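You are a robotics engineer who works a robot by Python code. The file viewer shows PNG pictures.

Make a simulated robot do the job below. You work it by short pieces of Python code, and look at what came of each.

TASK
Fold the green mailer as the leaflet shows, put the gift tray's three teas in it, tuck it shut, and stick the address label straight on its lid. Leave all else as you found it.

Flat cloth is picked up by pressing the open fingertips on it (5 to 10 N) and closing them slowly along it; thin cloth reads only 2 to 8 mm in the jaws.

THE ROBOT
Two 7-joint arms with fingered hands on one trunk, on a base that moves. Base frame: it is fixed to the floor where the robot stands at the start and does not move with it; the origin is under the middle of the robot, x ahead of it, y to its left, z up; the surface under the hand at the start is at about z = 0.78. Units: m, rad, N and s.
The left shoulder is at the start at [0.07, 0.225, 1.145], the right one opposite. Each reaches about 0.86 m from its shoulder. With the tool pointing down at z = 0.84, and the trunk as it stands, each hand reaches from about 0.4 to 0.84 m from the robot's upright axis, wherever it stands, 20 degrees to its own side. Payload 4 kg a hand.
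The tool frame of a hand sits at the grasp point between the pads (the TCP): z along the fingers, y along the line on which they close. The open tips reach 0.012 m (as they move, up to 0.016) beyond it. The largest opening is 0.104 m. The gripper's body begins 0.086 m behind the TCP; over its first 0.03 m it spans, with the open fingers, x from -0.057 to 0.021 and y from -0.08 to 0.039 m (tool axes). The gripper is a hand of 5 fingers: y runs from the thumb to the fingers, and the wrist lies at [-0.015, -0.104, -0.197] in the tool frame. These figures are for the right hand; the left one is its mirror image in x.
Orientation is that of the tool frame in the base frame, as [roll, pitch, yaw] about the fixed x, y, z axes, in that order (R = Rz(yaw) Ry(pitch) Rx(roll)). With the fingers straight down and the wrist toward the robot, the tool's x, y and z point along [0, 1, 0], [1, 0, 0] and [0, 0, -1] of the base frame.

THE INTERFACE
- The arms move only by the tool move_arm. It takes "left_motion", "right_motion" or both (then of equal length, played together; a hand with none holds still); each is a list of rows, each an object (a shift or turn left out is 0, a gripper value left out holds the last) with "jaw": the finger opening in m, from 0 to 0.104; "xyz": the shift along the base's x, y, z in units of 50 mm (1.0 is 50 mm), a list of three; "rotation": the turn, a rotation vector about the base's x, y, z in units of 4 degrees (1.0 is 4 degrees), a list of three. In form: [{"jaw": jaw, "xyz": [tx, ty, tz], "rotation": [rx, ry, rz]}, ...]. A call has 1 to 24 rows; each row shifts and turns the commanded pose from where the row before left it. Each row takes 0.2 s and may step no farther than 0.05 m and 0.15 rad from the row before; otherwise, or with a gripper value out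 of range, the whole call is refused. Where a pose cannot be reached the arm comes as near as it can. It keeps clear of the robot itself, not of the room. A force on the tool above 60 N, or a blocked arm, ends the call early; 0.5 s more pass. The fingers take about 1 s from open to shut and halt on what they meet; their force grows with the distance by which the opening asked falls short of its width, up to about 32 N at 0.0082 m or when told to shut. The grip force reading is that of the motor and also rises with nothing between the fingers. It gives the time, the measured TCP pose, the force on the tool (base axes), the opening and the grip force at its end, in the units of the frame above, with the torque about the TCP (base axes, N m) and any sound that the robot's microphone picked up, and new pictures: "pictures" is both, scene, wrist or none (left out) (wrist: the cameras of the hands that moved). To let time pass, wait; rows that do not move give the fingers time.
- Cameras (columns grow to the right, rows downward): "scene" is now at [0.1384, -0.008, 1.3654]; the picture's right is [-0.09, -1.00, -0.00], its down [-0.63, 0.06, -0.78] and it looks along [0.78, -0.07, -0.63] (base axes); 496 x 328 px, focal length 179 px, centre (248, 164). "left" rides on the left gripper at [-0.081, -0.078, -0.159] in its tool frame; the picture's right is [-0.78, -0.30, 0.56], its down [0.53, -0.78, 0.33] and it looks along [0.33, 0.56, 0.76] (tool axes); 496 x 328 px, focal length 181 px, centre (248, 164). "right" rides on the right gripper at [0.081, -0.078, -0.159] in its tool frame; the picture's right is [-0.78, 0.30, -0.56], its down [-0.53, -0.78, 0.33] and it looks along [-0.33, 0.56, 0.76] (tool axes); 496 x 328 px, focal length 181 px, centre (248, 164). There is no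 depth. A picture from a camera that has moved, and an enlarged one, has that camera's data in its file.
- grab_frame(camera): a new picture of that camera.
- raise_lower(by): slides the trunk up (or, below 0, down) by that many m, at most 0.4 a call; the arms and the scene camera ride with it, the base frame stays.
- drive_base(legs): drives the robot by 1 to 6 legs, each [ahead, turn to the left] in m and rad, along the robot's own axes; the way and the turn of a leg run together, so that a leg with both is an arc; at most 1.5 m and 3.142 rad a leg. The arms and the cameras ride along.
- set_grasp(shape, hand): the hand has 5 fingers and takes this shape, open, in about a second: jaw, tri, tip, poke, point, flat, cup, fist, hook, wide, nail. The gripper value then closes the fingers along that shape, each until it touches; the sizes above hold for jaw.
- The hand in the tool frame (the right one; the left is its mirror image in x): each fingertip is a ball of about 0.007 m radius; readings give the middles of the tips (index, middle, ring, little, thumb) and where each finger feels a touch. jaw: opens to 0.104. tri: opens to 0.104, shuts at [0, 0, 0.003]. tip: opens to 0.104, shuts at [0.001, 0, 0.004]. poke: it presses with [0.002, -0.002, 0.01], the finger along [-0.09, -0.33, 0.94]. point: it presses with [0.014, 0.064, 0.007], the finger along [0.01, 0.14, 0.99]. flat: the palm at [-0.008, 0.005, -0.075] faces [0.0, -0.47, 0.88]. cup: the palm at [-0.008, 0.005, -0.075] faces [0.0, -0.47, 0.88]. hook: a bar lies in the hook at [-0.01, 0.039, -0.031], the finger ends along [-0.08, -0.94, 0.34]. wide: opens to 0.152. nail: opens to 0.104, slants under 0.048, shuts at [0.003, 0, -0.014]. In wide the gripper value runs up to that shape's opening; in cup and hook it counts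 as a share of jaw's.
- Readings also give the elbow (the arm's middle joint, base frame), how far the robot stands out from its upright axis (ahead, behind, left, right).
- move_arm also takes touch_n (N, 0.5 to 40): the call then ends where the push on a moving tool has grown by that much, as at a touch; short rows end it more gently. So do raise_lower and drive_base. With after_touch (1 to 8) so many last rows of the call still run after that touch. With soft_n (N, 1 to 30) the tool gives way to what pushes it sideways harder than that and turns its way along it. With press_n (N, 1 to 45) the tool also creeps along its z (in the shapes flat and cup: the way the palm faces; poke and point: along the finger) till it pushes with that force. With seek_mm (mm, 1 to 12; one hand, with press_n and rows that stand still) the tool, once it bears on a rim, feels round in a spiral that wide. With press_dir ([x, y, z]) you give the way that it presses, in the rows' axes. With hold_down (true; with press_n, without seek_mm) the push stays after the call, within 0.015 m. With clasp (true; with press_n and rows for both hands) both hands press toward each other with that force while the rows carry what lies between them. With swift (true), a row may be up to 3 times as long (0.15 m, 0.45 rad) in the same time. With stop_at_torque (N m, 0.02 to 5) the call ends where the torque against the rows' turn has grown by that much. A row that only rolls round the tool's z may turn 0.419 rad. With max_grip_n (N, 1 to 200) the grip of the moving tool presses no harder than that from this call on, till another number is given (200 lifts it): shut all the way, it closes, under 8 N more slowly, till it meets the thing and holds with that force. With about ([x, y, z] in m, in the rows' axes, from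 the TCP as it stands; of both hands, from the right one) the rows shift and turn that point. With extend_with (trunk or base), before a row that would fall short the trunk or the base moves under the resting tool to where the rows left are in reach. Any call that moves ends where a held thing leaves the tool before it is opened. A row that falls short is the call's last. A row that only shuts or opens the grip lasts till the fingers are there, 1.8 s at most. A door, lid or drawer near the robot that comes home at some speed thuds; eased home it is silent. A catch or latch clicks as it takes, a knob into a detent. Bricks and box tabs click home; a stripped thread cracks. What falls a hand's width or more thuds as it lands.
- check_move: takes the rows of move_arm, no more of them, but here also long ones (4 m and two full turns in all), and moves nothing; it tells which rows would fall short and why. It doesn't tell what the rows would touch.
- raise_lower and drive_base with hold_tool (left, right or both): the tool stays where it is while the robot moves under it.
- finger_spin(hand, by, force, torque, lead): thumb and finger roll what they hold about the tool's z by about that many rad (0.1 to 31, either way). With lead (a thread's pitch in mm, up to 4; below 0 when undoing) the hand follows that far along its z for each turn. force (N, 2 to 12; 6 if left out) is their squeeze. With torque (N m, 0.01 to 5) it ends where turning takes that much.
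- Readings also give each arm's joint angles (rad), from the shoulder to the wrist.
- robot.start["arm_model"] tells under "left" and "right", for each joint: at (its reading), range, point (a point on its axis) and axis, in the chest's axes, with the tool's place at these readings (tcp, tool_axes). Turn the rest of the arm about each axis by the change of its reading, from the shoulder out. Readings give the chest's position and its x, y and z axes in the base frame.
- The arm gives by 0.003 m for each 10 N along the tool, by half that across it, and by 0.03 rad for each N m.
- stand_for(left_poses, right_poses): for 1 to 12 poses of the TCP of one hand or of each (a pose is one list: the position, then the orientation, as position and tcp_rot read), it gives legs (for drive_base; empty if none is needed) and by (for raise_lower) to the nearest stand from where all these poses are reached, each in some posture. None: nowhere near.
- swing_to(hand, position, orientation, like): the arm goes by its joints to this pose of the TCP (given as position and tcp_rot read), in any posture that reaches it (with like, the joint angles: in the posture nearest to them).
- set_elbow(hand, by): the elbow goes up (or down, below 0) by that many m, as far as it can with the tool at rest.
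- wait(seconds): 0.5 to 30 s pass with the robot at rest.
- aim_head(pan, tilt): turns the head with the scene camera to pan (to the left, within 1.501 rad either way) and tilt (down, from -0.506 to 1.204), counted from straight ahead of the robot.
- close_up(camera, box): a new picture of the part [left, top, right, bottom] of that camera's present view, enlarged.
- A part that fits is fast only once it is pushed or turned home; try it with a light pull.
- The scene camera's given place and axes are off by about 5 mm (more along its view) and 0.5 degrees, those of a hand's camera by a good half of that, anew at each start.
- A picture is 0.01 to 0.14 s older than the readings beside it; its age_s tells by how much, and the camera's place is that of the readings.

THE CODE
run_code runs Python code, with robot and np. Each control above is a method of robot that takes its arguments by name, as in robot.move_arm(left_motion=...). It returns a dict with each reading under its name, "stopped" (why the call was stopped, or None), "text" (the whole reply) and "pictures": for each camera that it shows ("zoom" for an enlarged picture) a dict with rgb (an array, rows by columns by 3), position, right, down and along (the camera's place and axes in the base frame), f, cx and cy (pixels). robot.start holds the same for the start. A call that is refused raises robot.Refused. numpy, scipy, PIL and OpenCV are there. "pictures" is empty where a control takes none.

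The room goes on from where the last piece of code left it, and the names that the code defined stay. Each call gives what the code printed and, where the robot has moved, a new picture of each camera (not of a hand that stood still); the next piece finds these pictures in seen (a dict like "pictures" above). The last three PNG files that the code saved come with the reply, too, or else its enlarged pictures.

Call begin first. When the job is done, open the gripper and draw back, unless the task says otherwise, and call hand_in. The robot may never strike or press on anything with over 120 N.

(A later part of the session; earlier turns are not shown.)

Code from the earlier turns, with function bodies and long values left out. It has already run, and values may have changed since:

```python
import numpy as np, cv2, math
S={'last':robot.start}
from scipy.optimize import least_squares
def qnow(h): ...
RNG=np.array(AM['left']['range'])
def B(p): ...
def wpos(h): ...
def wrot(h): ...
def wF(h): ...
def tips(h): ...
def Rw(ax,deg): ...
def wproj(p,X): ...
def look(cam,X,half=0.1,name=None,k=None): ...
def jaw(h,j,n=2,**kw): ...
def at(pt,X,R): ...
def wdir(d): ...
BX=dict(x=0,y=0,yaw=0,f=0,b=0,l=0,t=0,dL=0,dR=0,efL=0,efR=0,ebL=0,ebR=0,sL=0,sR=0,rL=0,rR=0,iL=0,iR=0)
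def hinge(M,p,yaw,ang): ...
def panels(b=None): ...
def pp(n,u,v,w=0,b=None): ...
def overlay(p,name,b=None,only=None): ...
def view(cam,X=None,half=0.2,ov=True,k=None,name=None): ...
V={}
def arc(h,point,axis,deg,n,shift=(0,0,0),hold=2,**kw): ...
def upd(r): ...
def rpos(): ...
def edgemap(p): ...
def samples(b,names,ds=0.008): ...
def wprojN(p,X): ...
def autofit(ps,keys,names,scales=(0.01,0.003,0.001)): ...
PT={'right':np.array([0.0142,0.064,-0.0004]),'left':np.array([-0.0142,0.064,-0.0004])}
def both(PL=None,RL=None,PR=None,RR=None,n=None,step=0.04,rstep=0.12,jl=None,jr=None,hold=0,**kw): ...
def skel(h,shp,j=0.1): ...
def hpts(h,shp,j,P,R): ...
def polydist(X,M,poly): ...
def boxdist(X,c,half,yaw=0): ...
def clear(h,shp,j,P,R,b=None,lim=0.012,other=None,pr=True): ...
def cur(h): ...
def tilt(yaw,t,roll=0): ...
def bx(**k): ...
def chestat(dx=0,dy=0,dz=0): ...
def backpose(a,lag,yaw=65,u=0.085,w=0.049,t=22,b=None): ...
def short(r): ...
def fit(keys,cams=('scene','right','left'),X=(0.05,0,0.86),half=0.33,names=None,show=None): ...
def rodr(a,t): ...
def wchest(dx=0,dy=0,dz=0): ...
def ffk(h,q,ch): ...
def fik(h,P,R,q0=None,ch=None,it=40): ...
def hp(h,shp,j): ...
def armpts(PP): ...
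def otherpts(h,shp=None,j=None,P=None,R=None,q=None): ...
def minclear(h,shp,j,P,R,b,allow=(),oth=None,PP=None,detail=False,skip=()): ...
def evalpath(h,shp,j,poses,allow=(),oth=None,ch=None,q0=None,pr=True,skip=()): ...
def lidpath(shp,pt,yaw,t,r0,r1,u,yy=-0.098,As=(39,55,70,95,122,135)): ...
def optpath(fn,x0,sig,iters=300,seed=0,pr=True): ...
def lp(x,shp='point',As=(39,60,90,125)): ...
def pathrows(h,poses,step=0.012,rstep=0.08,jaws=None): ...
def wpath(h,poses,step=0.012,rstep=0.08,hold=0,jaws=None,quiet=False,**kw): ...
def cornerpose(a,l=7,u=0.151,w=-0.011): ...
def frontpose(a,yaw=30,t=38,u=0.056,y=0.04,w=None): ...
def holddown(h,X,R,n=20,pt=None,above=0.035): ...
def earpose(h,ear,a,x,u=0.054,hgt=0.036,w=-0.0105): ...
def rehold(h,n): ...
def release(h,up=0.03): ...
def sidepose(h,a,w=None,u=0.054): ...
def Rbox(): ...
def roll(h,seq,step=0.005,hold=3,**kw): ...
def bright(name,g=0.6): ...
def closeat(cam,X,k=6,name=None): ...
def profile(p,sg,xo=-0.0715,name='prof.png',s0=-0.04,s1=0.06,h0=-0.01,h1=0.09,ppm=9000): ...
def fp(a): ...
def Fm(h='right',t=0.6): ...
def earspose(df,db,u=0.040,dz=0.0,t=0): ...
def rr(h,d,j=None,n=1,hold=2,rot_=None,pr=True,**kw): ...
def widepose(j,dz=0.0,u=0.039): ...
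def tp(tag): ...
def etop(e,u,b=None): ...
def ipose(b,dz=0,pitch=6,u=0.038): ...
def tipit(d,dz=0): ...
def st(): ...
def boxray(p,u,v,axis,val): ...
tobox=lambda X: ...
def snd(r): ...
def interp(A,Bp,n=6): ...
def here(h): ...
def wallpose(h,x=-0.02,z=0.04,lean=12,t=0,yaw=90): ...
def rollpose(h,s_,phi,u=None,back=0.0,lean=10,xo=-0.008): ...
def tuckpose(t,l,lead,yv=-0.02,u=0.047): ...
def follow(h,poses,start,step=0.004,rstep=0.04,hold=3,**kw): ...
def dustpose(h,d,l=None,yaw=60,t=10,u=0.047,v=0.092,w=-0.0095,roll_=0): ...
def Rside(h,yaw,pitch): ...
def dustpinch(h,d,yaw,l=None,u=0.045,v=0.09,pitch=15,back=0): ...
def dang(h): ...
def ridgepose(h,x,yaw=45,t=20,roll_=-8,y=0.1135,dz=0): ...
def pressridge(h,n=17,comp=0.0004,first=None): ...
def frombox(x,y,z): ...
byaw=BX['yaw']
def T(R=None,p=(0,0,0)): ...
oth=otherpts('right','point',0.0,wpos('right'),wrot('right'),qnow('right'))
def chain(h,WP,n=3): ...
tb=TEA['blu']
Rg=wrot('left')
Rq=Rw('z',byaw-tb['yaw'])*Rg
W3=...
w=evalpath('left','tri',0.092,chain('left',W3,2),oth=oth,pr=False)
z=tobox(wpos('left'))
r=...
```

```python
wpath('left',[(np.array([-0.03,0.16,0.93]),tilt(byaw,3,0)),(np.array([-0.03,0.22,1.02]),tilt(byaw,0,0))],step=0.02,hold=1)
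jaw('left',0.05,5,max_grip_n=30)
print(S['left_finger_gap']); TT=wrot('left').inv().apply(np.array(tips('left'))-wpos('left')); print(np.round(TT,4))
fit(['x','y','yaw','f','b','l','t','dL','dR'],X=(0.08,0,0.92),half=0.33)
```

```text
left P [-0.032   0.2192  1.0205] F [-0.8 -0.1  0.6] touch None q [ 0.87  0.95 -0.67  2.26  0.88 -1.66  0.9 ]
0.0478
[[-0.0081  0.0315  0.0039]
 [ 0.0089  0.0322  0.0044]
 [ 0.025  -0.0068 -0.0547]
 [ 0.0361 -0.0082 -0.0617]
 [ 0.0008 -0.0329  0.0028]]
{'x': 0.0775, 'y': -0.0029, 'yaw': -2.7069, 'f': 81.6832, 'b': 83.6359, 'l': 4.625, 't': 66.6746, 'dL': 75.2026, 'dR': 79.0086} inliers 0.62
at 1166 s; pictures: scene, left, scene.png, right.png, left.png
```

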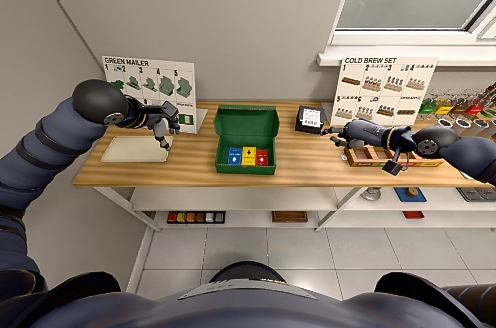

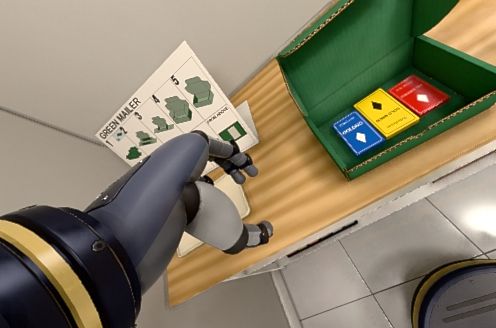

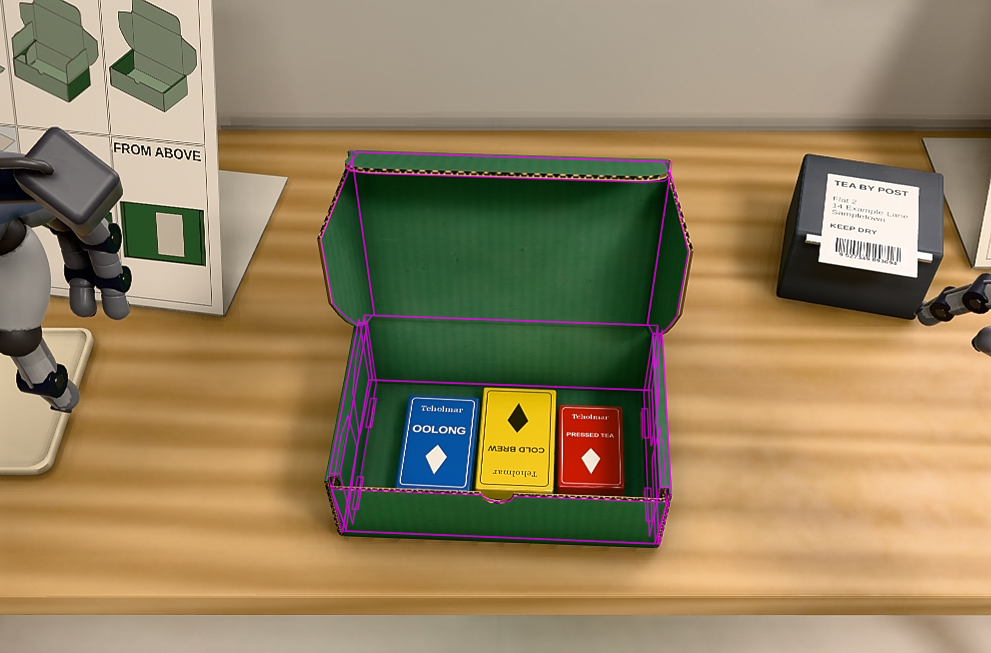

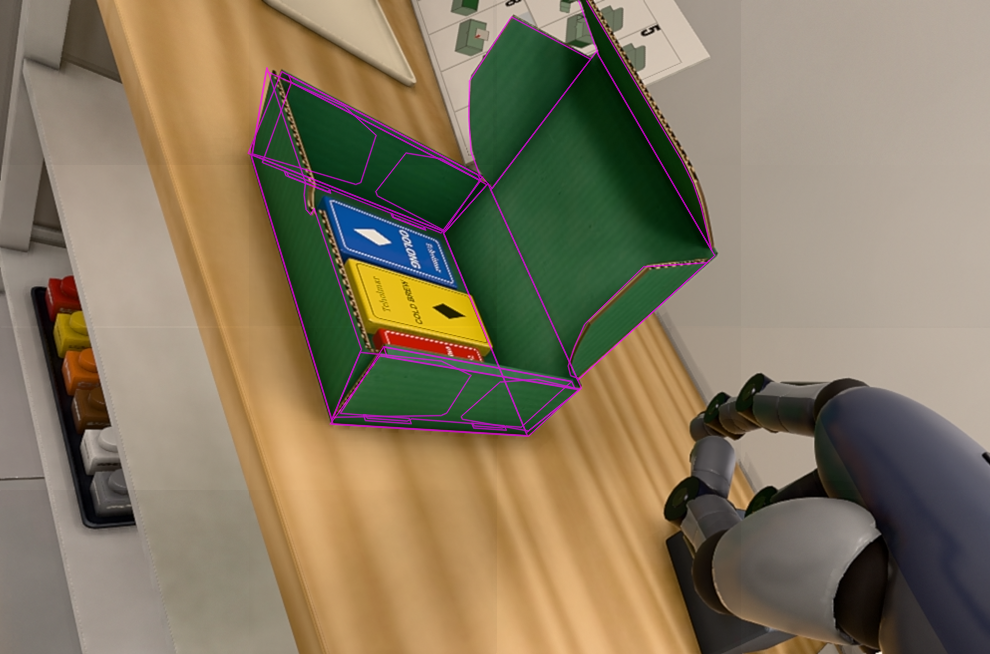

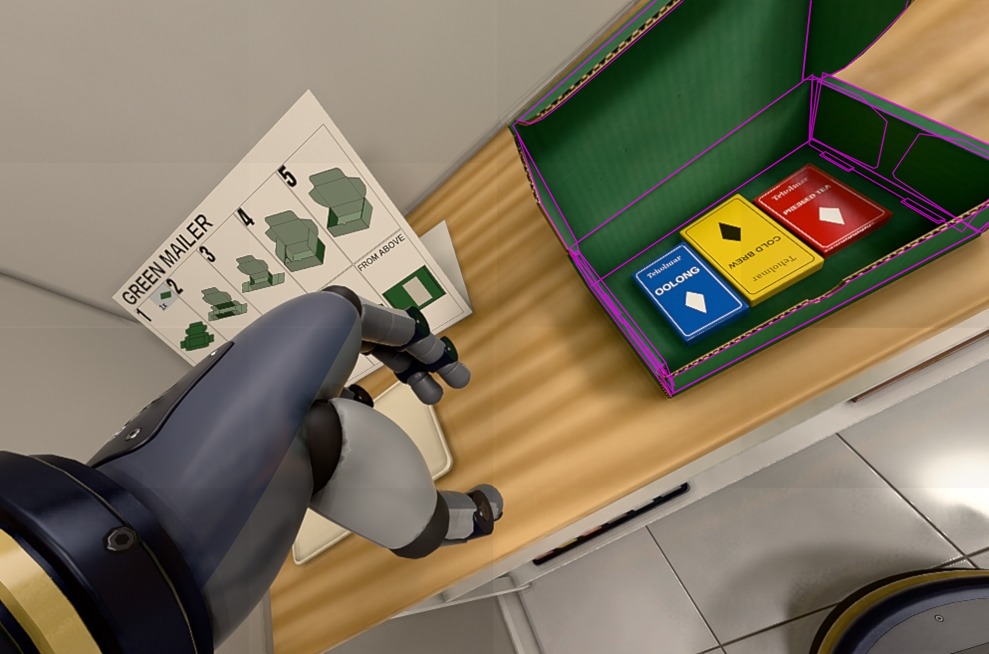

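```python
BX.update(f=83.5,b=85,l=3.0,t=67,dL=77,dR=78.5,x=0.077,y=-0.002,yaw=-2.8)
print(np.round(RNG,2))
THB=np.array([0.0005,-0.0329,0.0028]); IDX=np.array([-0.0081,0.0315,0.004]); MID=np.array([0.0089,0.032,0.0044])
def bstate(th,t,**k):
    b=dict(BX); b['l']=180-th-b['b']; b['t']=t; b.update(k); return b
def closepose(th,t,s,tl,y=0.0,pre=0.0,yaw=0):
    b=bstate(th,t); R=tilt(BX['yaw']+yaw,tl,0)
    C=pp('t',s,y,-0.0085+pre,b); return (at(THB,C,R),R,b)
def lidgap(P,R,b):
    Mi=np.linalg.inv(panels(b)['l'][0]); return [np.round((Mi@np.r_[P+R.apply(f),1])[:3],4) for f in (IDX,MID)]
def tucktip(b): return tobox(pp('t',0.062,0,0,b))
PATH=[(92,67,0.047,5),(80,76,0.046,6),(70,81,0.0455,8),(60,85,0.045,10),(50,88,0.0445,14),(40,92,0.044,19),(32,97,0.043,24),(27,99,0.0425,28),(22,99,0.0425,32)]
q=qnow('left')
for th,t,s,tl in PATH:
    P,R,b=closepose(th,t,s,tl)
    print(th,t,'finger in lid frame',lidgap(P,R,b)[0],'tip',np.round(tucktip(b),4))
evalpath('left','tri',0.05,[closepose(*p_) for p_ in PATH],allow=[('thumb','t')],oth=oth)
```

```text
[[-1.15  2.97]
 [-0.4   2.57]
 [-2.57  2.57]
 [ 0.03  2.51]
 [-2.86  2.86]
 [-2.01  2.01]
 [-3.    3.  ]]
92 67 finger in lid frame [ 0.1778 -0.0086 -0.0241] tip [0.0287 0.     0.2379]
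80 76 finger in lid frame [ 0.1587 -0.0086 -0.0216] tip [-0.0072  0.      0.2139]
70 81 finger in lid frame [ 0.1459 -0.0086 -0.0191] tip [-0.0306  0.      0.1912]
60 85 finger in lid frame [ 0.1342 -0.0086 -0.016 ] tip [-0.0489  0.      0.1661]
50 88 finger in lid frame [ 0.1257 -0.0086 -0.0132] tip [-0.0622  0.      0.1397]
40 92 finger in lid frame [ 0.1178 -0.0086 -0.0103] tip [-0.0694  0.      0.1111]
32 97 finger in lid frame [ 0.1112 -0.0086 -0.009 ] tip [-0.0693  0.      0.0874]
27 99 finger in lid frame [ 0.1088 -0.0086 -0.0088] tip [-0.0685  0.      0.0736]
22 99 finger in lid frame [ 0.1079 -0.0086 -0.0081] tip [-0.0685  0.      0.0607]
[ 0.155 -0.006  1.027] q [ 1.21  0.13 -0.96  1.37  0.48 -1.53  0.84] e 0.0001 ['index-t 33', 'index-l 33', 'middle-dL 98', 'index-dR 102']
[ 0.119 -0.005  1.009] q [ 1.15  0.2  -1.01  1.56  0.46 -1.58  0.94] e 0.0001 ['index-l 17', 'index-t 17', 'little-dL 90', 'index-dR 96']
[ 0.093 -0.003  0.992] q [ 1.11  0.26 -1.07  1.69  0.42 -1.59  1.03] e 0.0001 ['index-l 11', 'index-t 11', 'little-dL 82', 'index-dR 94']
[ 0.072 -0.002  0.971] q [ 1.06  0.3  -1.13  1.79  0.36 -1.59  1.11] e 0.0002 ['index-l 8', 'index-t 11', 'little-dL 76', 'index-dR 93']
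[ 0.055 -0.001  0.95 ] q [ 1.    0.33 -1.2   1.87  0.24 -1.57  1.18] e 0.0001 ['index-l 5', 'index-t 12', 'little-dL 71', 'thumb-f 87']
[ 0.042 -0.001  0.926] q [ 0.93  0.36 -1.27  1.93  0.08 -1.53  1.26] e 0.0001 ['index-l 2', 'index-t 15', 'thumb-f 59', 'little-dL 68']
[ 0.037 -0.001  0.906] q [ 0.88  0.38 -1.33  1.94 -0.08 -1.48  1.32] e 0.0001 ['index-l 1', 'ring-t 11', 'thumb-f 37', 'little-dL 66']
[ 0.034 -0.     0.895] q [ 0.83  0.39 -1.37  1.93 -0.21 -1.45  1.37] e 0.0001 ['index-l 0', 'ring-t 10', 'thumb-f 24', 'little-dL 65']
[ 0.031 -0.     0.883] q [ 0.79  0.4  -1.4   1.92 -0.34 -1.43  1.42] e 0.0000 ['index-l -0', 'ring-t 9', 'thumb-f 13', 'little-dL 65']
at 1166 s; pictures: none, as the robot has not moved
```

```python
def backpose(yaw,t,roll_,y=0.0,u=0.025,gap=0.0):
    R=tilt(BX['yaw']+yaw,t,roll_); return (at(PT['right'],pp('b',u,y,-0.0085-gap),R),R)
res=[]
for yaw in (50,60,70,80,90):
  for t in (-10,0,10,20):
    for roll_ in (-10,0,10,20):
        P,R=backpose(yaw,t,roll_,y=-0.01)
        q,e,PP=fik('right',P,R); w=[]
        for p_ in (PATH[3],PATH[7]):
            Pl,Rl,b=closepose(*p_); o=otherpts('left','tri',0.05,Pl,Rl)
            w.append(minclear('right','point',0.0,P,R,b,[('index','b')],o,PP,True)[0])
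        mg=np.minimum(q-RNG[:,0],RNG[:,1]-q).min()
        res.append((min(w[0][0],w[1][0],0.03-e*10,mg*0.1),yaw,t,roll_,np.round(q,2),round(e,4),w))
res.sort(key=lambda x:-x[0])
for r_ in res[:12]: print(np.round(r_[0],4),r_[1:6],[('%s-%s %.0f'%(n,k,v*1000)) for v,n,k in r_[6]])
```

```text
-0.0096 (90, -10, -10, array([ 1.33,  0.16, -1.7 ,  0.62,  1.99, -0.95, -1.31]), np.float64(0.0003)) ['thumb-l -10', 'thumb-l -9']
-0.0111 (70, -10, 10, array([ 1.27,  0.04, -1.45,  0.31,  1.88, -1.17, -0.99]), np.float64(0.0014)) ['cam-t -11', 'thumb-l -10']
-0.0122 (60, 10, 20, array([ 1.11,  0.24, -1.37,  0.5 ,  2.24, -0.99, -1.1 ]), np.float64(0.0003)) ['thumb-dR -12', 'thumb-l -12']
-0.0124 (80, 0, 0, array([ 1.26,  0.18, -1.58,  0.52,  2.12, -0.99, -1.28]), np.float64(0.0002)) ['thumb-l -12', 'thumb-l -9']
-0.0125 (60, -10, 0, array([ 1.37,  0.29, -1.79,  0.93,  1.79, -0.8 , -0.45]), np.float64(0.0)) ['thumb-l -12', 'thumb-l -10']
-0.0125 (90, 0, -10, array([ 1.25,  0.21, -1.58,  0.59,  2.1 , -0.93, -1.49]), np.float64(0.0001)) ['thumb-l -13', 'thumb-l -9']
-0.0127 (80, 20, 0, array([ 1.06,  0.13, -0.91,  0.29,  1.96, -1.12, -1.69]), np.float64(0.0017)) ['thumb-iR -13', 'thumb-iR -13']
-0.0127 (60, -10, 10, array([ 1.32,  0.22, -1.72,  0.69,  2.01, -0.95, -0.64]), np.float64(0.0002)) ['thumb-l -13', 'thumb-l -10']
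-0.0127 (50, 10, 20, array([ 1.1 ,  0.41, -1.48,  0.88,  2.2 , -0.68, -0.81]), np.float64(0.0001)) ['thumb-dR -13', 'thumb-l -12']
-0.0128 (70, 0, 10, array([ 1.24,  0.17, -1.55,  0.46,  2.14, -1.04, -1.1 ]), np.float64(0.0002)) ['thumb-l -13', 'thumb-l -9']
-0.0128 (70, 10, 10, array([ 1.15,  0.21, -1.39,  0.47,  2.2 , -1.  , -1.28]), np.float64(0.0002)) ['thumb-dR -13', 'thumb-l -13']
-0.0129 (70, 10, 0, array([ 1.17,  0.38, -1.54,  0.85,  2.15, -0.7 , -1.15]), np.float64(0.0001)) ['thumb-dR -13', 'thumb-l -13']
at 1166 s; pictures: none, as the robot has not moved
```

```python
print(wchest())
X,Rr,N=hp('right','point',0.0)
for n in np.unique(N):
    m=N==n; print(n,np.round((X[m]-Rr[m,None]).min(0),3),np.round((X[m]+Rr[m,None]).max(0),3))
print(np.round(wrot('right').inv().apply(np.array(tips('right'))-wpos('right')),4))
```

```text
(array([-0.5138, -0.0055,  1.1991]), array([[ 1.    ,  0.0001,  0.0001],
       [-0.0001,  1.    , -0.0001],
       [-0.0001,  0.0001,  1.    ]]))
cam [-0.027 -0.117 -0.202] [ 0.113 -0.053 -0.135]
flange [-0.052 -0.129 -0.218] [ 0.022 -0.031 -0.112]
index [-0.005  0.021 -0.091] [0.021 0.073 0.007]
little [-0.052 -0.015 -0.097] [-0.029  0.029 -0.039]
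middle [-0.021 -0.011 -0.089] [-0.001  0.041 -0.024]
palm [-0.056 -0.062 -0.129] [ 0.016  0.044 -0.069]
ring [-0.037 -0.014 -0.093] [-0.017  0.037 -0.03 ]
thumb [-0.005 -0.041 -0.113] [ 0.027  0.04  -0.019]
wrist [-0.061 -0.15  -0.243] [ 0.031 -0.057 -0.15 ]
[[ 0.0135  0.0627 -0.0001]
 [-0.0097 -0.0074 -0.0573]
 [-0.0249 -0.0089 -0.0634]
 [-0.0371 -0.0095 -0.0674]
 [ 0.0177  0.0311 -0.0269]]
at 1166 s; pictures: none, as the robot has not moved
```

```python
for dx,dz in ((0,0),(0.045,-0.04)):
  ch=wchest(dx,0,dz); res=[]
  OT=[]
  for p_ in (PATH[3],PATH[7]):
    Pl,Rl,b=closepose(*p_); ql=fik('left',Pl,Rl,None,ch)[0]; X,Rr,N=hp('left','tri',0.05); A_,ar=armpts(ffk('left',ql,ch)[2]); OT.append((b,(np.vstack([(Rl.apply(X)+Pl)[::2],A_]),np.r_[Rr[::2],ar]))); print(np.round(ql,2))
  for u in (0.032,0.042):
   for yaw in (60,75,90,100):
    for t in (-25,-10,5):
     for roll_ in (-25,-15,-5,5):
        P,R=backpose(yaw,t,roll_,y=-0.01,u=u)
        q,e,PP=fik('right',P,R,None,ch); w=[]
        if e>0.001: continue
        for b,o in OT: w.append(minclear('right','point',0.0,P,R,b,[('index','b')],o,PP,True)[0])
        mg=np.minimum(q-RNG[:,0],RNG[:,1]-q).min()
        res.append((min(w[0][0],w[1][0],0.03-e*10,mg*0.1),u,yaw,t,roll_,np.round(q,2),w))
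  res.sort(key=lambda x:-x[0]); print(dx,dz)
  for r_ in res[:7]: print(np.round(r_[0],4),r_[1:6],[('%s-%s %.0f'%(n,k,v*1000)) for v,n,k in r_[6]])
```

```text
[ 1.05  0.29 -1.11  1.79  0.35 -1.59  1.09]
[ 0.67  0.34 -1.18  1.93 -0.3  -1.41  1.2 ]
0 0
-0.0061 (0.042, 90, -10, -5, array([ 1.31,  0.06, -1.49,  0.4 ,  1.86, -1.14, -1.36])) ['thumb-l -6', 'thumb-l -4']
-0.0066 (0.042, 100, 5, -15, array([ 1.2 ,  0.11, -1.2 ,  0.35,  1.93, -1.13, -1.84])) ['thumb-b -7', 'thumb-b -7']
-0.007 (0.042, 75, -25, -5, array([ 1.42,  0.03, -1.79,  0.55,  1.78, -1.13, -0.81])) ['thumb-l -7', 'thumb-l -1']
-0.007 (0.042, 100, -10, -15, array([ 1.35,  0.15, -1.66,  0.58,  2.01, -0.99, -1.55])) ['index-l -7', 'index-l -7']
-0.0076 (0.042, 90, -25, -15, array([ 1.44,  0.11, -1.81,  0.74,  1.72, -1.  , -1.04])) ['thumb-l -8', 'index-l -6']
-0.0077 (0.042, 75, -10, 5, array([ 1.34,  0.09, -1.65,  0.43,  2.03, -1.12, -1.04])) ['thumb-l -8', 'thumb-l -5']
-0.0078 (0.042, 100, -25, -15, array([ 1.42,  0.06, -1.78,  0.61,  1.79, -1.05, -1.32])) ['index-l -8', 'index-l -7']
[ 1.28  0.37 -1.3   1.96  0.55 -1.68  1.33]
[ 0.76  0.37 -1.27  2.13 -0.25 -1.62  1.24]
0.045 -0.04
0.0009 (0.042, 90, -25, 5, array([ 1.48,  0.04, -1.76,  0.55,  1.91, -1.34, -1.01])) ['thumb-l 1', 'index-l 3']
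-0.0019 (0.042, 90, -10, 5, array([ 1.42,  0.19, -1.69,  0.67,  2.07, -1.21, -1.14])) ['thumb-l -2', 'thumb-l -2']
-0.0022 (0.032, 100, 5, -5, array([ 1.3 ,  0.27, -1.55,  0.66,  2.21, -1.14, -1.58])) ['thumb-b -2', 'thumb-b -2']
-0.0022 (0.042, 100, 5, -5, array([ 1.31,  0.28, -1.55,  0.68,  2.21, -1.14, -1.56])) ['thumb-b -2', 'thumb-b -2']
-0.0025 (0.042, 100, -10, -5, array([ 1.43,  0.24, -1.7 ,  0.79,  2.03, -1.12, -1.32])) ['index-l -2', 'index-l -2']
-0.0032 (0.042, 90, -25, -5, array([ 1.52,  0.18, -1.79,  0.9 ,  1.79, -1.16, -0.89])) ['thumb-l -3', 'index-l -2']
-0.0037 (0.042, 100, -25, -5, array([ 1.51,  0.13, -1.78,  0.79,  1.84, -1.21, -1.13])) ['index-l -4', 'index-l -3']
at 1166 s; pictures: none, as the robot has not moved
```

```python
for dx,dz in ((0,0),(0.03,-0.03)):
  ch=wchest(dx,0,dz); res=[]
  OT=[]
  for p_ in (PATH[3],PATH[7]):
    Pl,Rl,b=closepose(*p_); ql=fik('left',Pl,Rl,None,ch)[0]; X,Rr,N=hp('left','tri',0.05); A_,ar=armpts(ffk('left',ql,ch)[2]); OT.append((b,(np.vstack([(Rl.apply(X)+Pl)[::2],A_]),np.r_[Rr[::2],ar]))); print(np.round(ql,2))
  for u in (0.056,):
   for yaw in (45,60,75,90):
    for t in (-25,-15,-5,5):
     for roll_ in (-15,-5,5,15):
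        P,R=backpose(yaw,t,roll_,y=-0.01,u=u)
        q,e,PP=fik('right',P,R,None,ch); w=[]
        if e>0.001: continue
        for b,o in OT: w.append(minclear('right','point',0.0,P,R,b,[('index','b'),('index','l')],o,PP,True)[0])
        mg=np.minimum(q-RNG[:,0],RNG[:,1]-q).min()
        res.append((min(w[0][0],w[1][0],0.03-e*10,mg*0.1),u,yaw,t,roll_,np.round(q,2),w))
  res.sort(key=lambda x:-x[0]); print(dx,dz)
  for r_ in res[:7]: print(np.round(r_[0],4),r_[1:6],[('%s-%s %.0f'%(n,k,v*1000)) for v,n,k in r_[6]])
```

```text
[ 1.05  0.29 -1.11  1.79  0.35 -1.59  1.09]
[ 0.67  0.34 -1.18  1.93 -0.3  -1.41  1.2 ]
0 0
0.003 (0.056, 90, -15, -5, array([ 1.36,  0.03, -1.54,  0.4 ,  1.81, -1.18, -1.28])) ['thumb-l 3', 'thumb-l 10']
0.002 (0.056, 75, -15, 5, array([ 1.35,  0.03, -1.53,  0.35,  1.83, -1.22, -0.99])) ['thumb-l 2', 'thumb-l 10']
0.0007 (0.056, 90, -5, -5, array([ 1.34,  0.11, -1.61,  0.44,  2.08, -1.1 , -1.41])) ['thumb-l 1', 'thumb-l 6']
-0.0005 (0.056, 90, -25, -15, array([ 1.47,  0.11, -1.81,  0.75,  1.73, -1.02, -1.04])) ['index-l -1', 'index-b -0']
-0.0005 (0.056, 60, -15, 15, array([ 1.37,  0.11, -1.67,  0.46,  2.03, -1.17, -0.66])) ['thumb-l -1', 'thumb-l 10']
-0.0014 (0.056, 90, -15, -15, array([ 1.43,  0.22, -1.77,  0.82,  1.85, -0.91, -1.13])) ['thumb-l -1', 'thumb-l 7']
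-0.0018 (0.056, 75, -5, 5, array([ 1.34,  0.17, -1.63,  0.54,  2.08, -1.06, -1.05])) ['thumb-l -2', 'thumb-l 6']
[ 1.18  0.34 -1.2   1.91  0.47 -1.67  1.22]
[ 0.73  0.36 -1.24  2.07 -0.26 -1.56  1.23]
0.03 -0.03
0.0072 (0.056, 90, -15, 5, array([ 1.43,  0.05, -1.67,  0.42,  2.  , -1.32, -1.19])) ['thumb-l 7', 'thumb-l 13']
0.0057 (0.056, 75, -15, 15, array([ 1.41,  0.09, -1.67,  0.45,  2.06, -1.32, -0.88])) ['thumb-l 6', 'thumb-l 12']
0.0049 (0.056, 90, -5, 5, array([ 1.38,  0.13, -1.62,  0.47,  2.13, -1.26, -1.29])) ['thumb-l 5', 'thumb-l 9']
0.0048 (0.056, 90, -25, -5, array([ 1.51,  0.12, -1.78,  0.76,  1.82, -1.19, -0.97])) ['thumb-l 5', 'thumb-l 14']
0.003 (0.056, 90, -15, -5, array([ 1.48,  0.23, -1.74,  0.84,  1.92, -1.08, -1.05])) ['thumb-l 3', 'thumb-l 10']
0.0023 (0.056, 75, -5, 15, array([ 1.37,  0.22, -1.63,  0.6 ,  2.16, -1.2 , -0.95])) ['thumb-l 2', 'thumb-l 8']
0.0022 (0.056, 90, 5, 5, array([ 1.31,  0.16, -1.5 ,  0.42,  2.2 , -1.26, -1.44])) ['thumb-l 2', 'thumb-l 4']
at 1166 s; pictures: none, as the robot has not moved
```

```python
r=upd(robot.drive_base(legs=[[0.043,0]])); print(r['stopped']); snd(r)
r=upd(robot.raise_lower(by=-0.03)); print(r['stopped'])
print(wchest()[0], wpos('left'), wpos('right'))
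fit(['x','y','yaw','f','b','l','t','dL','dR'],X=(0.08,0,0.92),half=0.33,show=('scene',))
```

```text
None
None
[-0.473  -0.0059  1.1686] [0.0097 0.2195 0.9899] [ 0.0345 -0.2995  0.9383]
{'x': 0.0769, 'y': -0.0005, 'yaw': -2.8475, 'f': 82.0781, 'b': 85.6789, 'l': 1.6055, 't': 68.0008, 'dL': 78.1467, 'dR': 77.2833} inliers 0.56
at 1168 s; pictures: scene, right, left, right.png, left.png, scene.png
```

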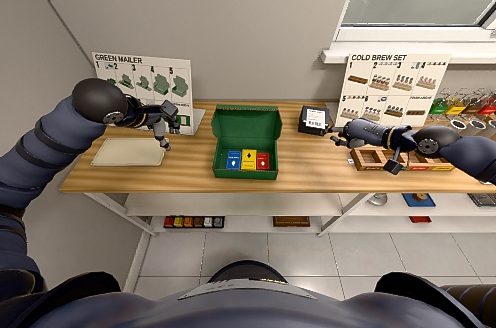

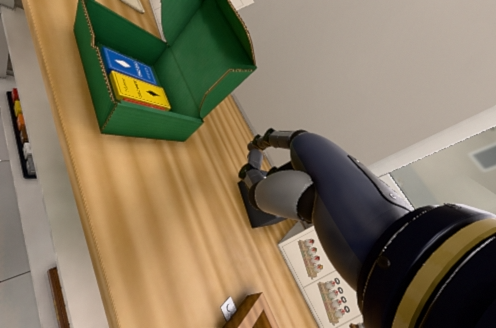

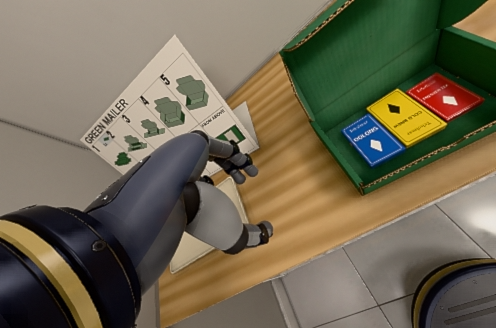

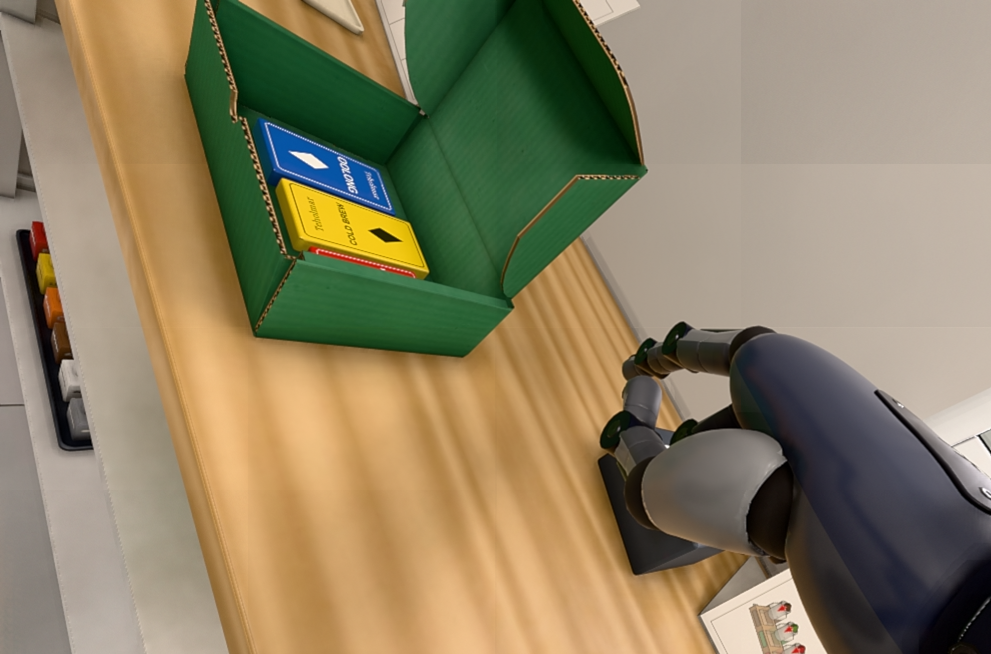

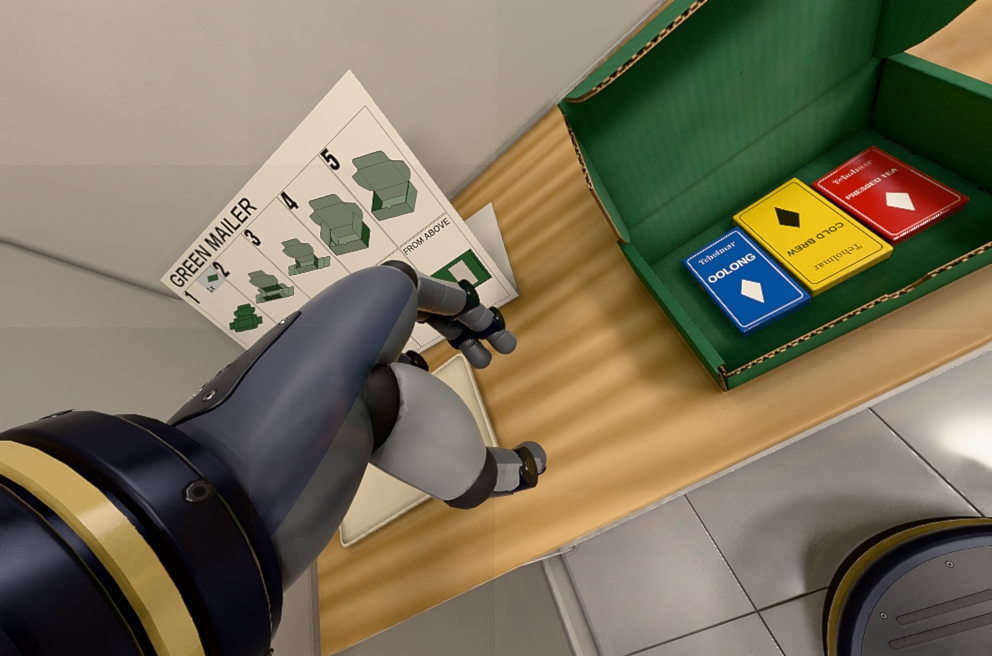

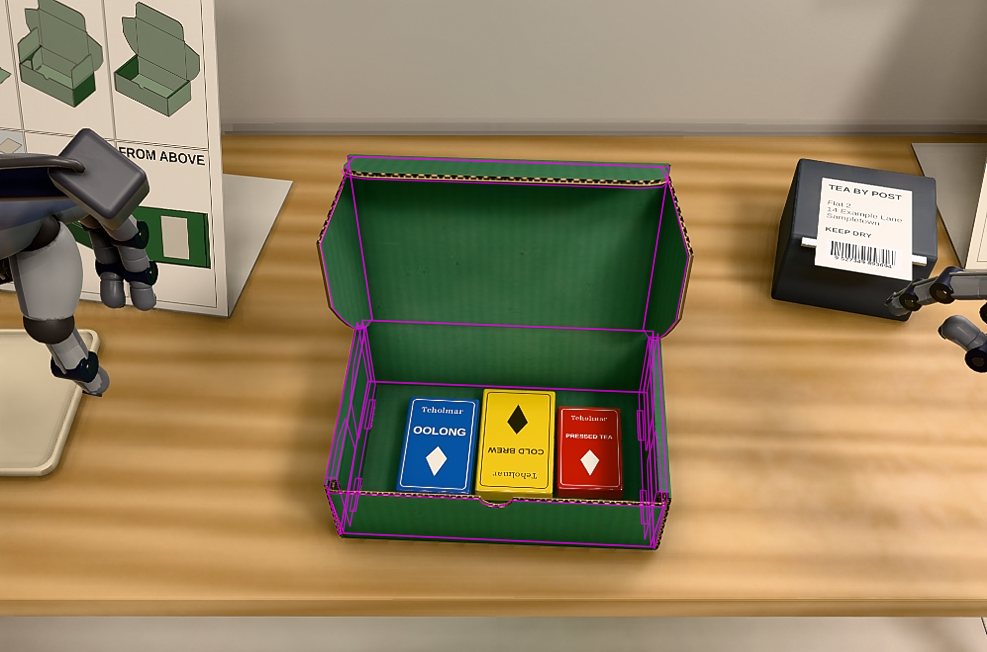

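```python
BX.update(f=83,b=85.5,l=2.0,t=67.5,dL=78,dR=77.5)
Pk,Rk=backpose(90,-17,0,y=-0.012,u=0.052)
Wait=(Pk+[-0.02,-0.19,0.05],Rk)
print('right'); evalpath('right','point',0.0,chain('right',[Wait],3)+[(Pk+[0.008,-0.12,0.02],Rk,bstate(60,85)),(Pk+[0.008,-0.05,0.005],Rk,bstate(60,85)),(Pk+[0.003,0,0],Rk,bstate(60,85))],allow=[('index','b'),('index','l')])
P0,R0c,b0=closepose(92.5,67.5,0.047,8)
WL=[(np.array([0.02,0.15,1.05]),tilt(BX['yaw'],8,0)),(P0+[0,0.03,0.03],R0c),(P0+[0,0,0.012],R0c)]
print('left'); evalpath('left','tri',0.05,chain('left',WL,2),allow=[('thumb','t')])
```

```text
right
[ 0.074 -0.289  0.926] q [ 1.62  1.23 -1.82  1.78  1.9  -0.64 -0.71] e 0.0000 ['index-dR 100', 'index-sR 129', 'index-rR 129', 'index-ebR 133']
[ 0.114 -0.279  0.914] q [ 1.61  0.95 -1.79  1.45  2.   -0.96 -0.95] e 0.0000 ['index-dR 86', 'index-sR 102', 'index-rR 102', 'index-ebR 106']
[ 0.154 -0.269  0.902] q [ 1.58  0.63 -1.77  1.02  2.01 -1.27 -1.21] e 0.0000 ['index-dR 79', 'ring-disp 83', 'index-sR 84', 'index-rR 85']
[ 0.182 -0.199  0.872] q [ 1.51  0.41 -1.74  0.82  1.99 -1.24 -1.2 ] e 0.0001 ['index-ebR 21', 'index-sR 22', 'index-rR 25', 'index-dR 26']
[ 0.182 -0.129  0.857] q [ 1.47  0.27 -1.73  0.77  1.96 -1.2  -1.11] e 0.0000 ['thumb-l 15', 'thumb-b 19', 'thumb-dR 21', 'thumb-rR 31']
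[ 0.177 -0.079  0.852] q [ 1.46  0.18 -1.73  0.75  1.93 -1.18 -1.04] e 0.0002 ['thumb-l 6', 'thumb-b 11', 'cam-t 21', 'cam-dR 27']
left
[0.015 0.185 1.02 ] q [ 1.17  0.94 -0.96  2.28  0.91 -1.62  1.07] e 0.0003 ['index-dL 94', 'index-t 102', 'index-l 139', 'middle-leaflet 152']
[0.02 0.15 1.05] q [ 1.4   0.87 -1.15  2.28  0.92 -1.63  1.21] e 0.0003 ['index-t 80', 'index-dL 97', 'index-l 129', 'middle-leaflet 167']
[0.088 0.088 1.054] q [ 1.48  0.62 -1.25  1.99  0.86 -1.59  1.19] e 0.0001 ['index-t 28', 'middle-l 70', 'middle-dL 72', 'little-leaflet 157']
[0.156 0.025 1.059] q [ 1.5   0.37 -1.27  1.63  0.81 -1.52  1.11] e 0.0003 ['middle-t 61', 'middle-l 62', 'middle-dL 93', 'index-dR 142']
[0.156 0.01  1.05 ] q [ 1.51  0.34 -1.3   1.61  0.79 -1.51  1.14] e 0.0001 ['middle-t 53', 'middle-l 54', 'middle-dL 98', 'index-dR 125']
[ 0.156 -0.005  1.041] q [ 1.51  0.3  -1.33  1.59  0.78 -1.49  1.16] e 0.0001 ['index-t 45', 'index-l 46', 'middle-dL 105', 'index-dR 108']
at 1168 s; pictures: none, as the robot has not moved
```

```python
wpath('right',[Wait],step=0.02,hold=1)
wpath('left',WL,step=0.02,hold=2)
r=rr('left',[0,0,-0.018],n=12,hold=0,touch_n=1.0)
print(np.round(tips('left'),4))
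Mi=np.linalg.inv(panels()['t'][0]); print(Mi@np.r_[tips('left')[4],1])
view('right',(0.09,0,0.92),0.22); view('left',(0.1,0,0.95),0.15);
```

```text
right P [ 0.1543 -0.2669  0.9004] F [-0.5 -0.4 -0.4] touch None q [ 1.57  0.63 -1.75  1.02  2.   -1.28 -1.21]
left P [ 0.1544 -0.0043  1.0406] F [-0.3  0.2  0.7] touch None q [ 1.29  0.22 -1.03  1.59  0.56 -1.65  0.98]
left [ 0.153  -0.0056  1.0287] F [-0.6  0.1  1.2] gap 0.0492 g 0.1 touch [None, None, None, None, [-0.004, -0.0372, 0.0124]] stopped in row 10 (left hand): the force on the tool changed by as much as was asked; the commanded pose now lies on the row's line, as far along as the tool got 
[[ 0.1843 -0.0152  1.029 ]
 [ 0.1859  0.0017  1.0286]
 [ 0.1402  0.0201  1.082 ]
 [ 0.1384  0.0313  1.0888]
 [ 0.1207 -0.0035  1.0206]]
[ 0.0492 -0.0008 -0.0068  1.    ]
at 1178 s; pictures: scene, right, left, right.png, left.png
```

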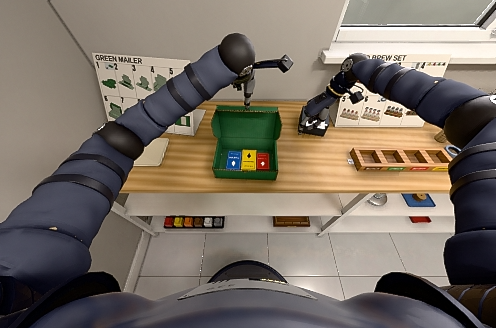

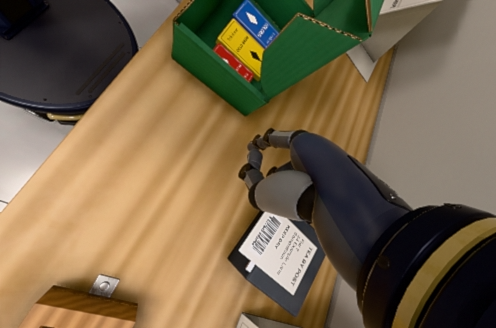

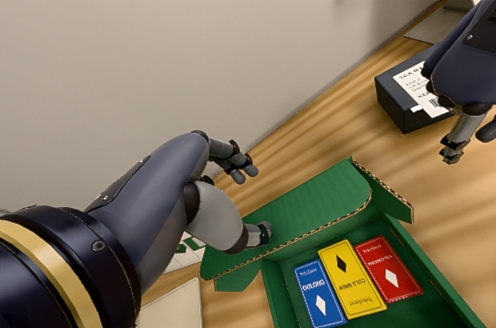

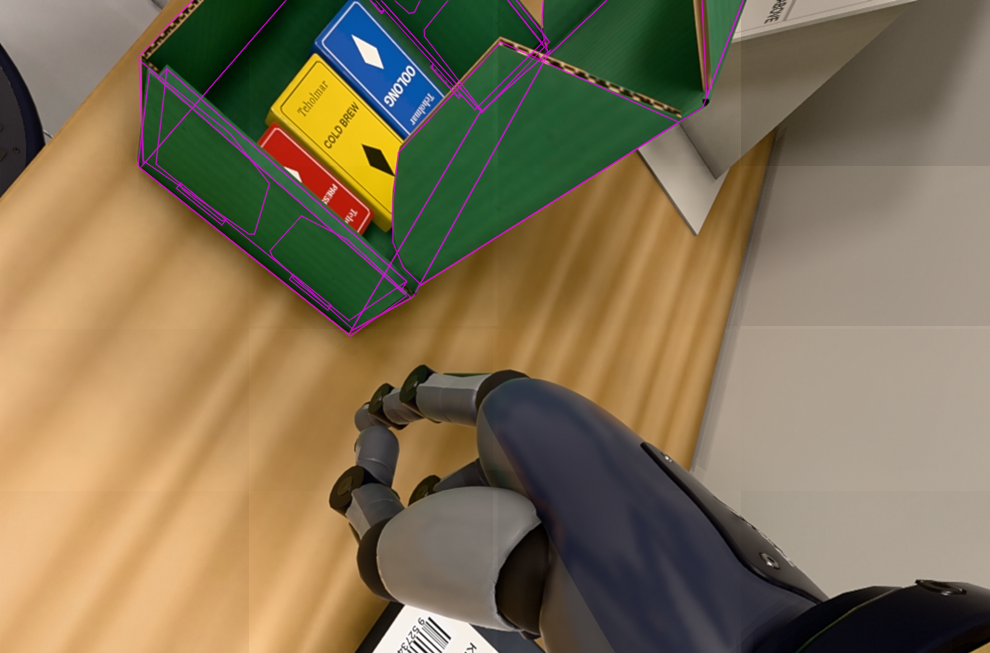

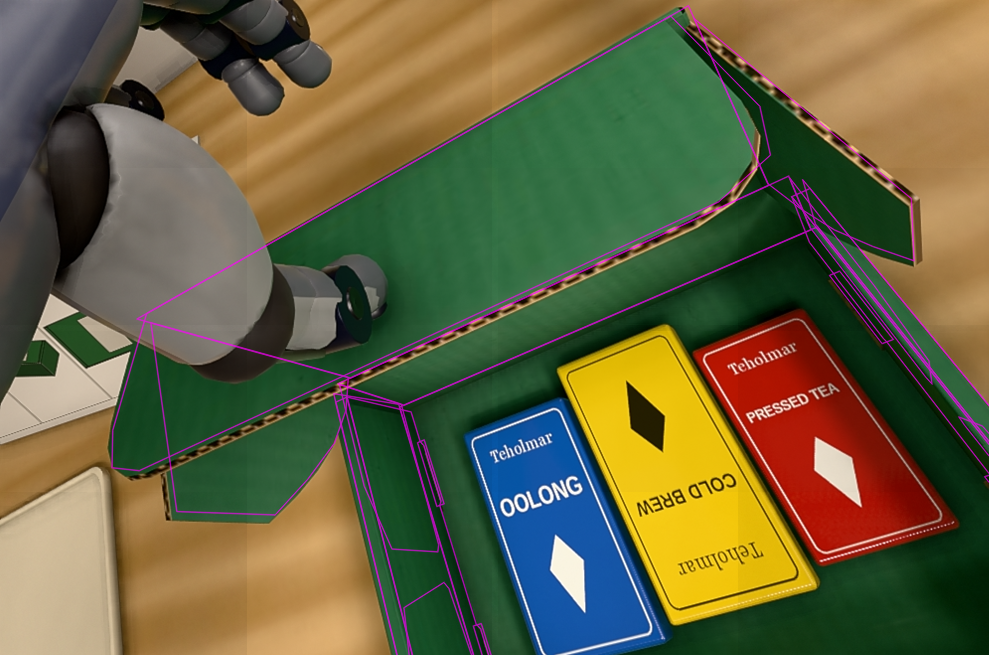

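```python
def cp(th,t,s,tl,**k): return closepose(th,t,s,tl,**k)
def arcmove(seq,start,step=0.004,**kw):
    poses=[]
    a=start
    for b_ in seq:
        n=max(1,int(abs(b_[0]-a[0])/4))
        for k in range(1,n+1): poses.append(cp(*(np.array(a)+(np.array(b_)-np.array(a))*k/n)))
        a=b_
    return follow('left',poses,cp(*start),step=step,hold=3,**kw)
def lstate():
    print('F',np.round(wF('left'),1),'touch',S.get('left_touch'),'gap',S['left_finger_gap'],'g',S['left_grasp_force'])
def lfit(keys=('x','y','yaw','l','t'),show=('scene','right','left')):
    fit(list(keys),X=(0.07,0,0.89),half=0.28,show=show)
    Mi=np.linalg.inv(panels()['t'][0]); print('theta %.1f'%(180-BX['b']-BX['l']),'thumb on t',np.round((Mi@np.r_[tips('left')[4],1])[:3],4),'tucktip',np.round(tucktip(BX),4))
C0=(92.5,68.5,0.048,8)
C1=(72,81,0.047,9)
arcmove([(88,73,0.048,8),(80,77.5,0.0475,8),C1],C0); lstate()
BX.update(l=180-72-BX['b'],t=80)
lfit()
```

```text
left err [-0.0005 -0.0004  0.003 ] q [ 1.16  0.28 -1.08  1.85  0.48 -1.73  1.1 ]
F [-0.3  0.9  1.4] touch [None, None, None, None, [-0.0032, -0.0373, 0.0115]] gap 0.0496 g 0.1
{'x': 0.0796, 'y': -0.0007, 'yaw': -2.5134, 'l': 25.9741, 't': 68.8148} inliers 0.36
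theta 68.5 thumb on t [ 0.0429 -0.0003 -0.0067] tucktip [-0.0358 -0.      0.2014]
at 1183 s; pictures: scene, left, scene.png, right.png, left.png
```

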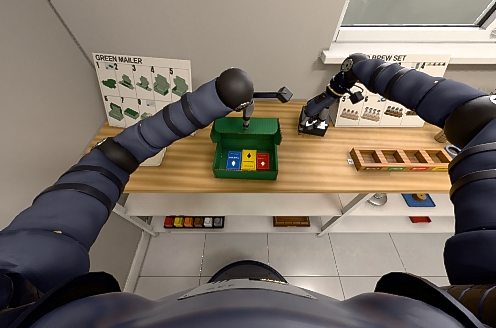

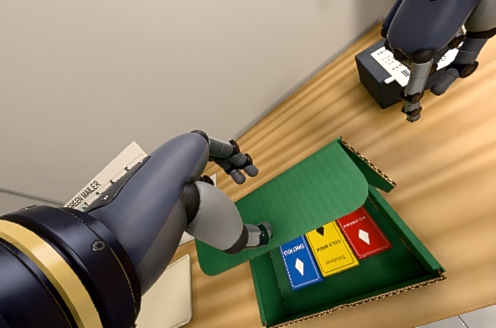

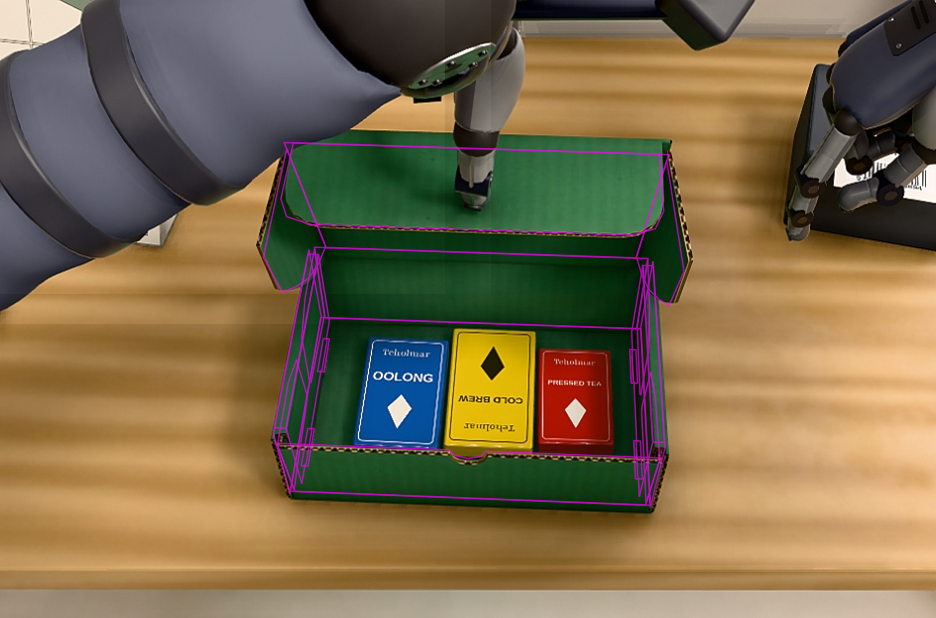

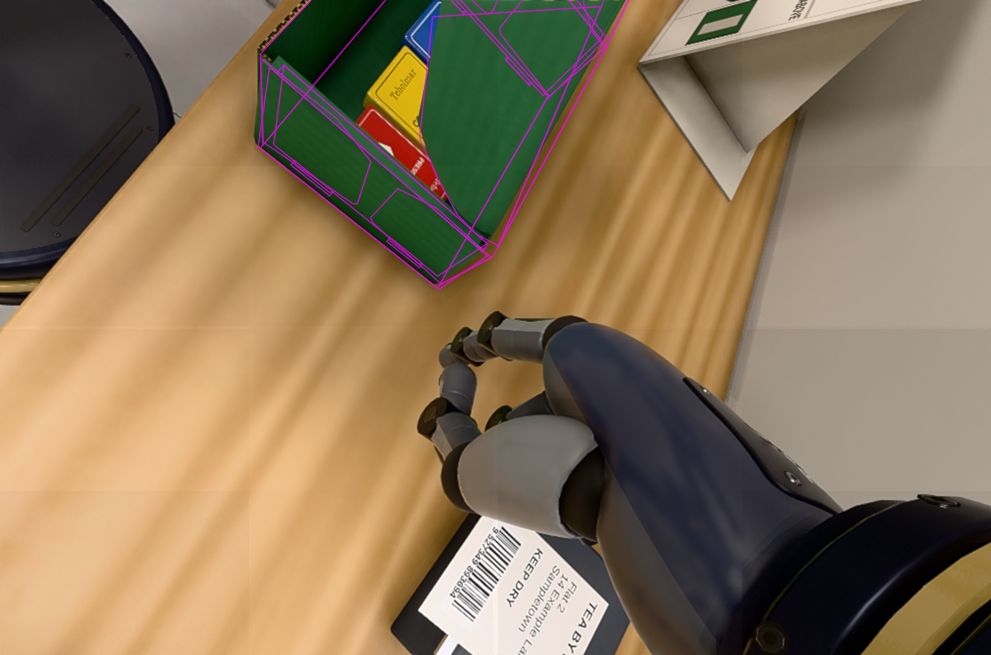

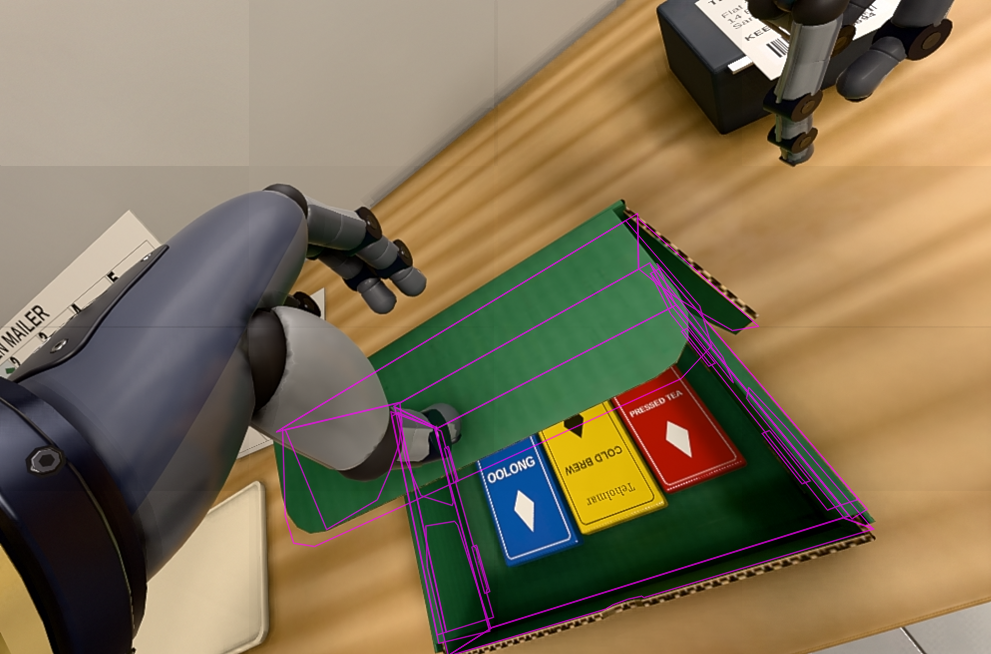

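```python
def ptfit(obs,keys,prior=None):
    sc=np.array([0.001 if k in ('x','y','z') else 0.5 for k in keys]); x0=np.array([BX[k] for k in keys])/sc
    def f(x):
        b=dict(BX); b.update(zip(keys,x*sc)); out=[]
        for c,n,u,v,w,px,py in obs:
            X=pp(n,u,v,w,b); p=V[c]; d=(B(X)-p['position'])@p['along']
            out+=list((wproj(p,X)-[px,py])*d/p['f']*1000)
        return np.r_[out,0.03*(x-x0)]
    s=least_squares(f,x0,loss='soft_l1',f_scale=1.5); BX.update(zip(keys,map(float,s.x*sc)))
    print({k:round(BX[k],4) for k in keys}); print(np.round(s.fun[:2*len(obs)].reshape(-1,2),1).tolist())
def tinfo():
    Mi=np.linalg.inv(panels()['t'][0]); print('theta %.1f'%(180-BX['b']-BX['l']),'thumb on t',np.round((Mi@np.r_[tips('left')[4],1])[:3],4),'tucktip',np.round(tucktip(BX),4))
obs=[('scene','l',.145,-.105,0,670,142),('scene','f',.068,-.113,0,274,447),('scene','f',.068,.113,0,667,457),('scene','base',-.074,.116,0,288,498),('scene','base',-.074,-.116,0,655,512),
('scene','dR',.058,.118,0,691,262),('scene','dR',.058,.063,0,676,302),('scene','dL',.058,-.118,0,259,247),('scene','dL',.058,-.063,0,278,290),
('left','l',.145,-.105,0,623,203),('left','dR',.058,.118,0,756,317),('left','f',.068,.113,0,873,539),('left','t',.062,.082,0,313,532),
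('right','base',-.074,-.116,0,256,143),('right','base',.074,-.116,0,437,288),('right','dR',.058,.063,0,420,133),('right','dR',.058,.118,0,436,12)]
ptfit(obs,['x','y','yaw','b','l','t','f','dL','dR']); tinfo()
for c in ('scene','right','left'): overlay(V[c],c+'.png')
```

```text
{'x': 0.0757, 'y': -0.0001, 'yaw': -2.3755, 'b': 86.0869, 'l': 21.5608, 't': 75.4256, 'f': 84.7253, 'dL': 76.678, 'dR': 74.7579}
[[-1.0, 1.1], [1.0, -0.5], [-3.9, 1.7], [0.7, -0.8], [-3.1, -1.2], [-0.6, -0.9], [-1.1, -0.4], [-0.0, 0.2], [0.1, -0.6], [1.9, -0.3], [1.2, -1.9], [1.7, -2.4], [-0.0, 1.5], [-0.3, 0.6], [-2.2, -2.6], [0.1, 0.1], [2.5, -0.4]]
theta 72.4 thumb on t [ 0.0472 -0.0006 -0.0057] tucktip [-0.0273  0.      0.2017]
at 1183 s; pictures: scene.png, right.png, left.png
```

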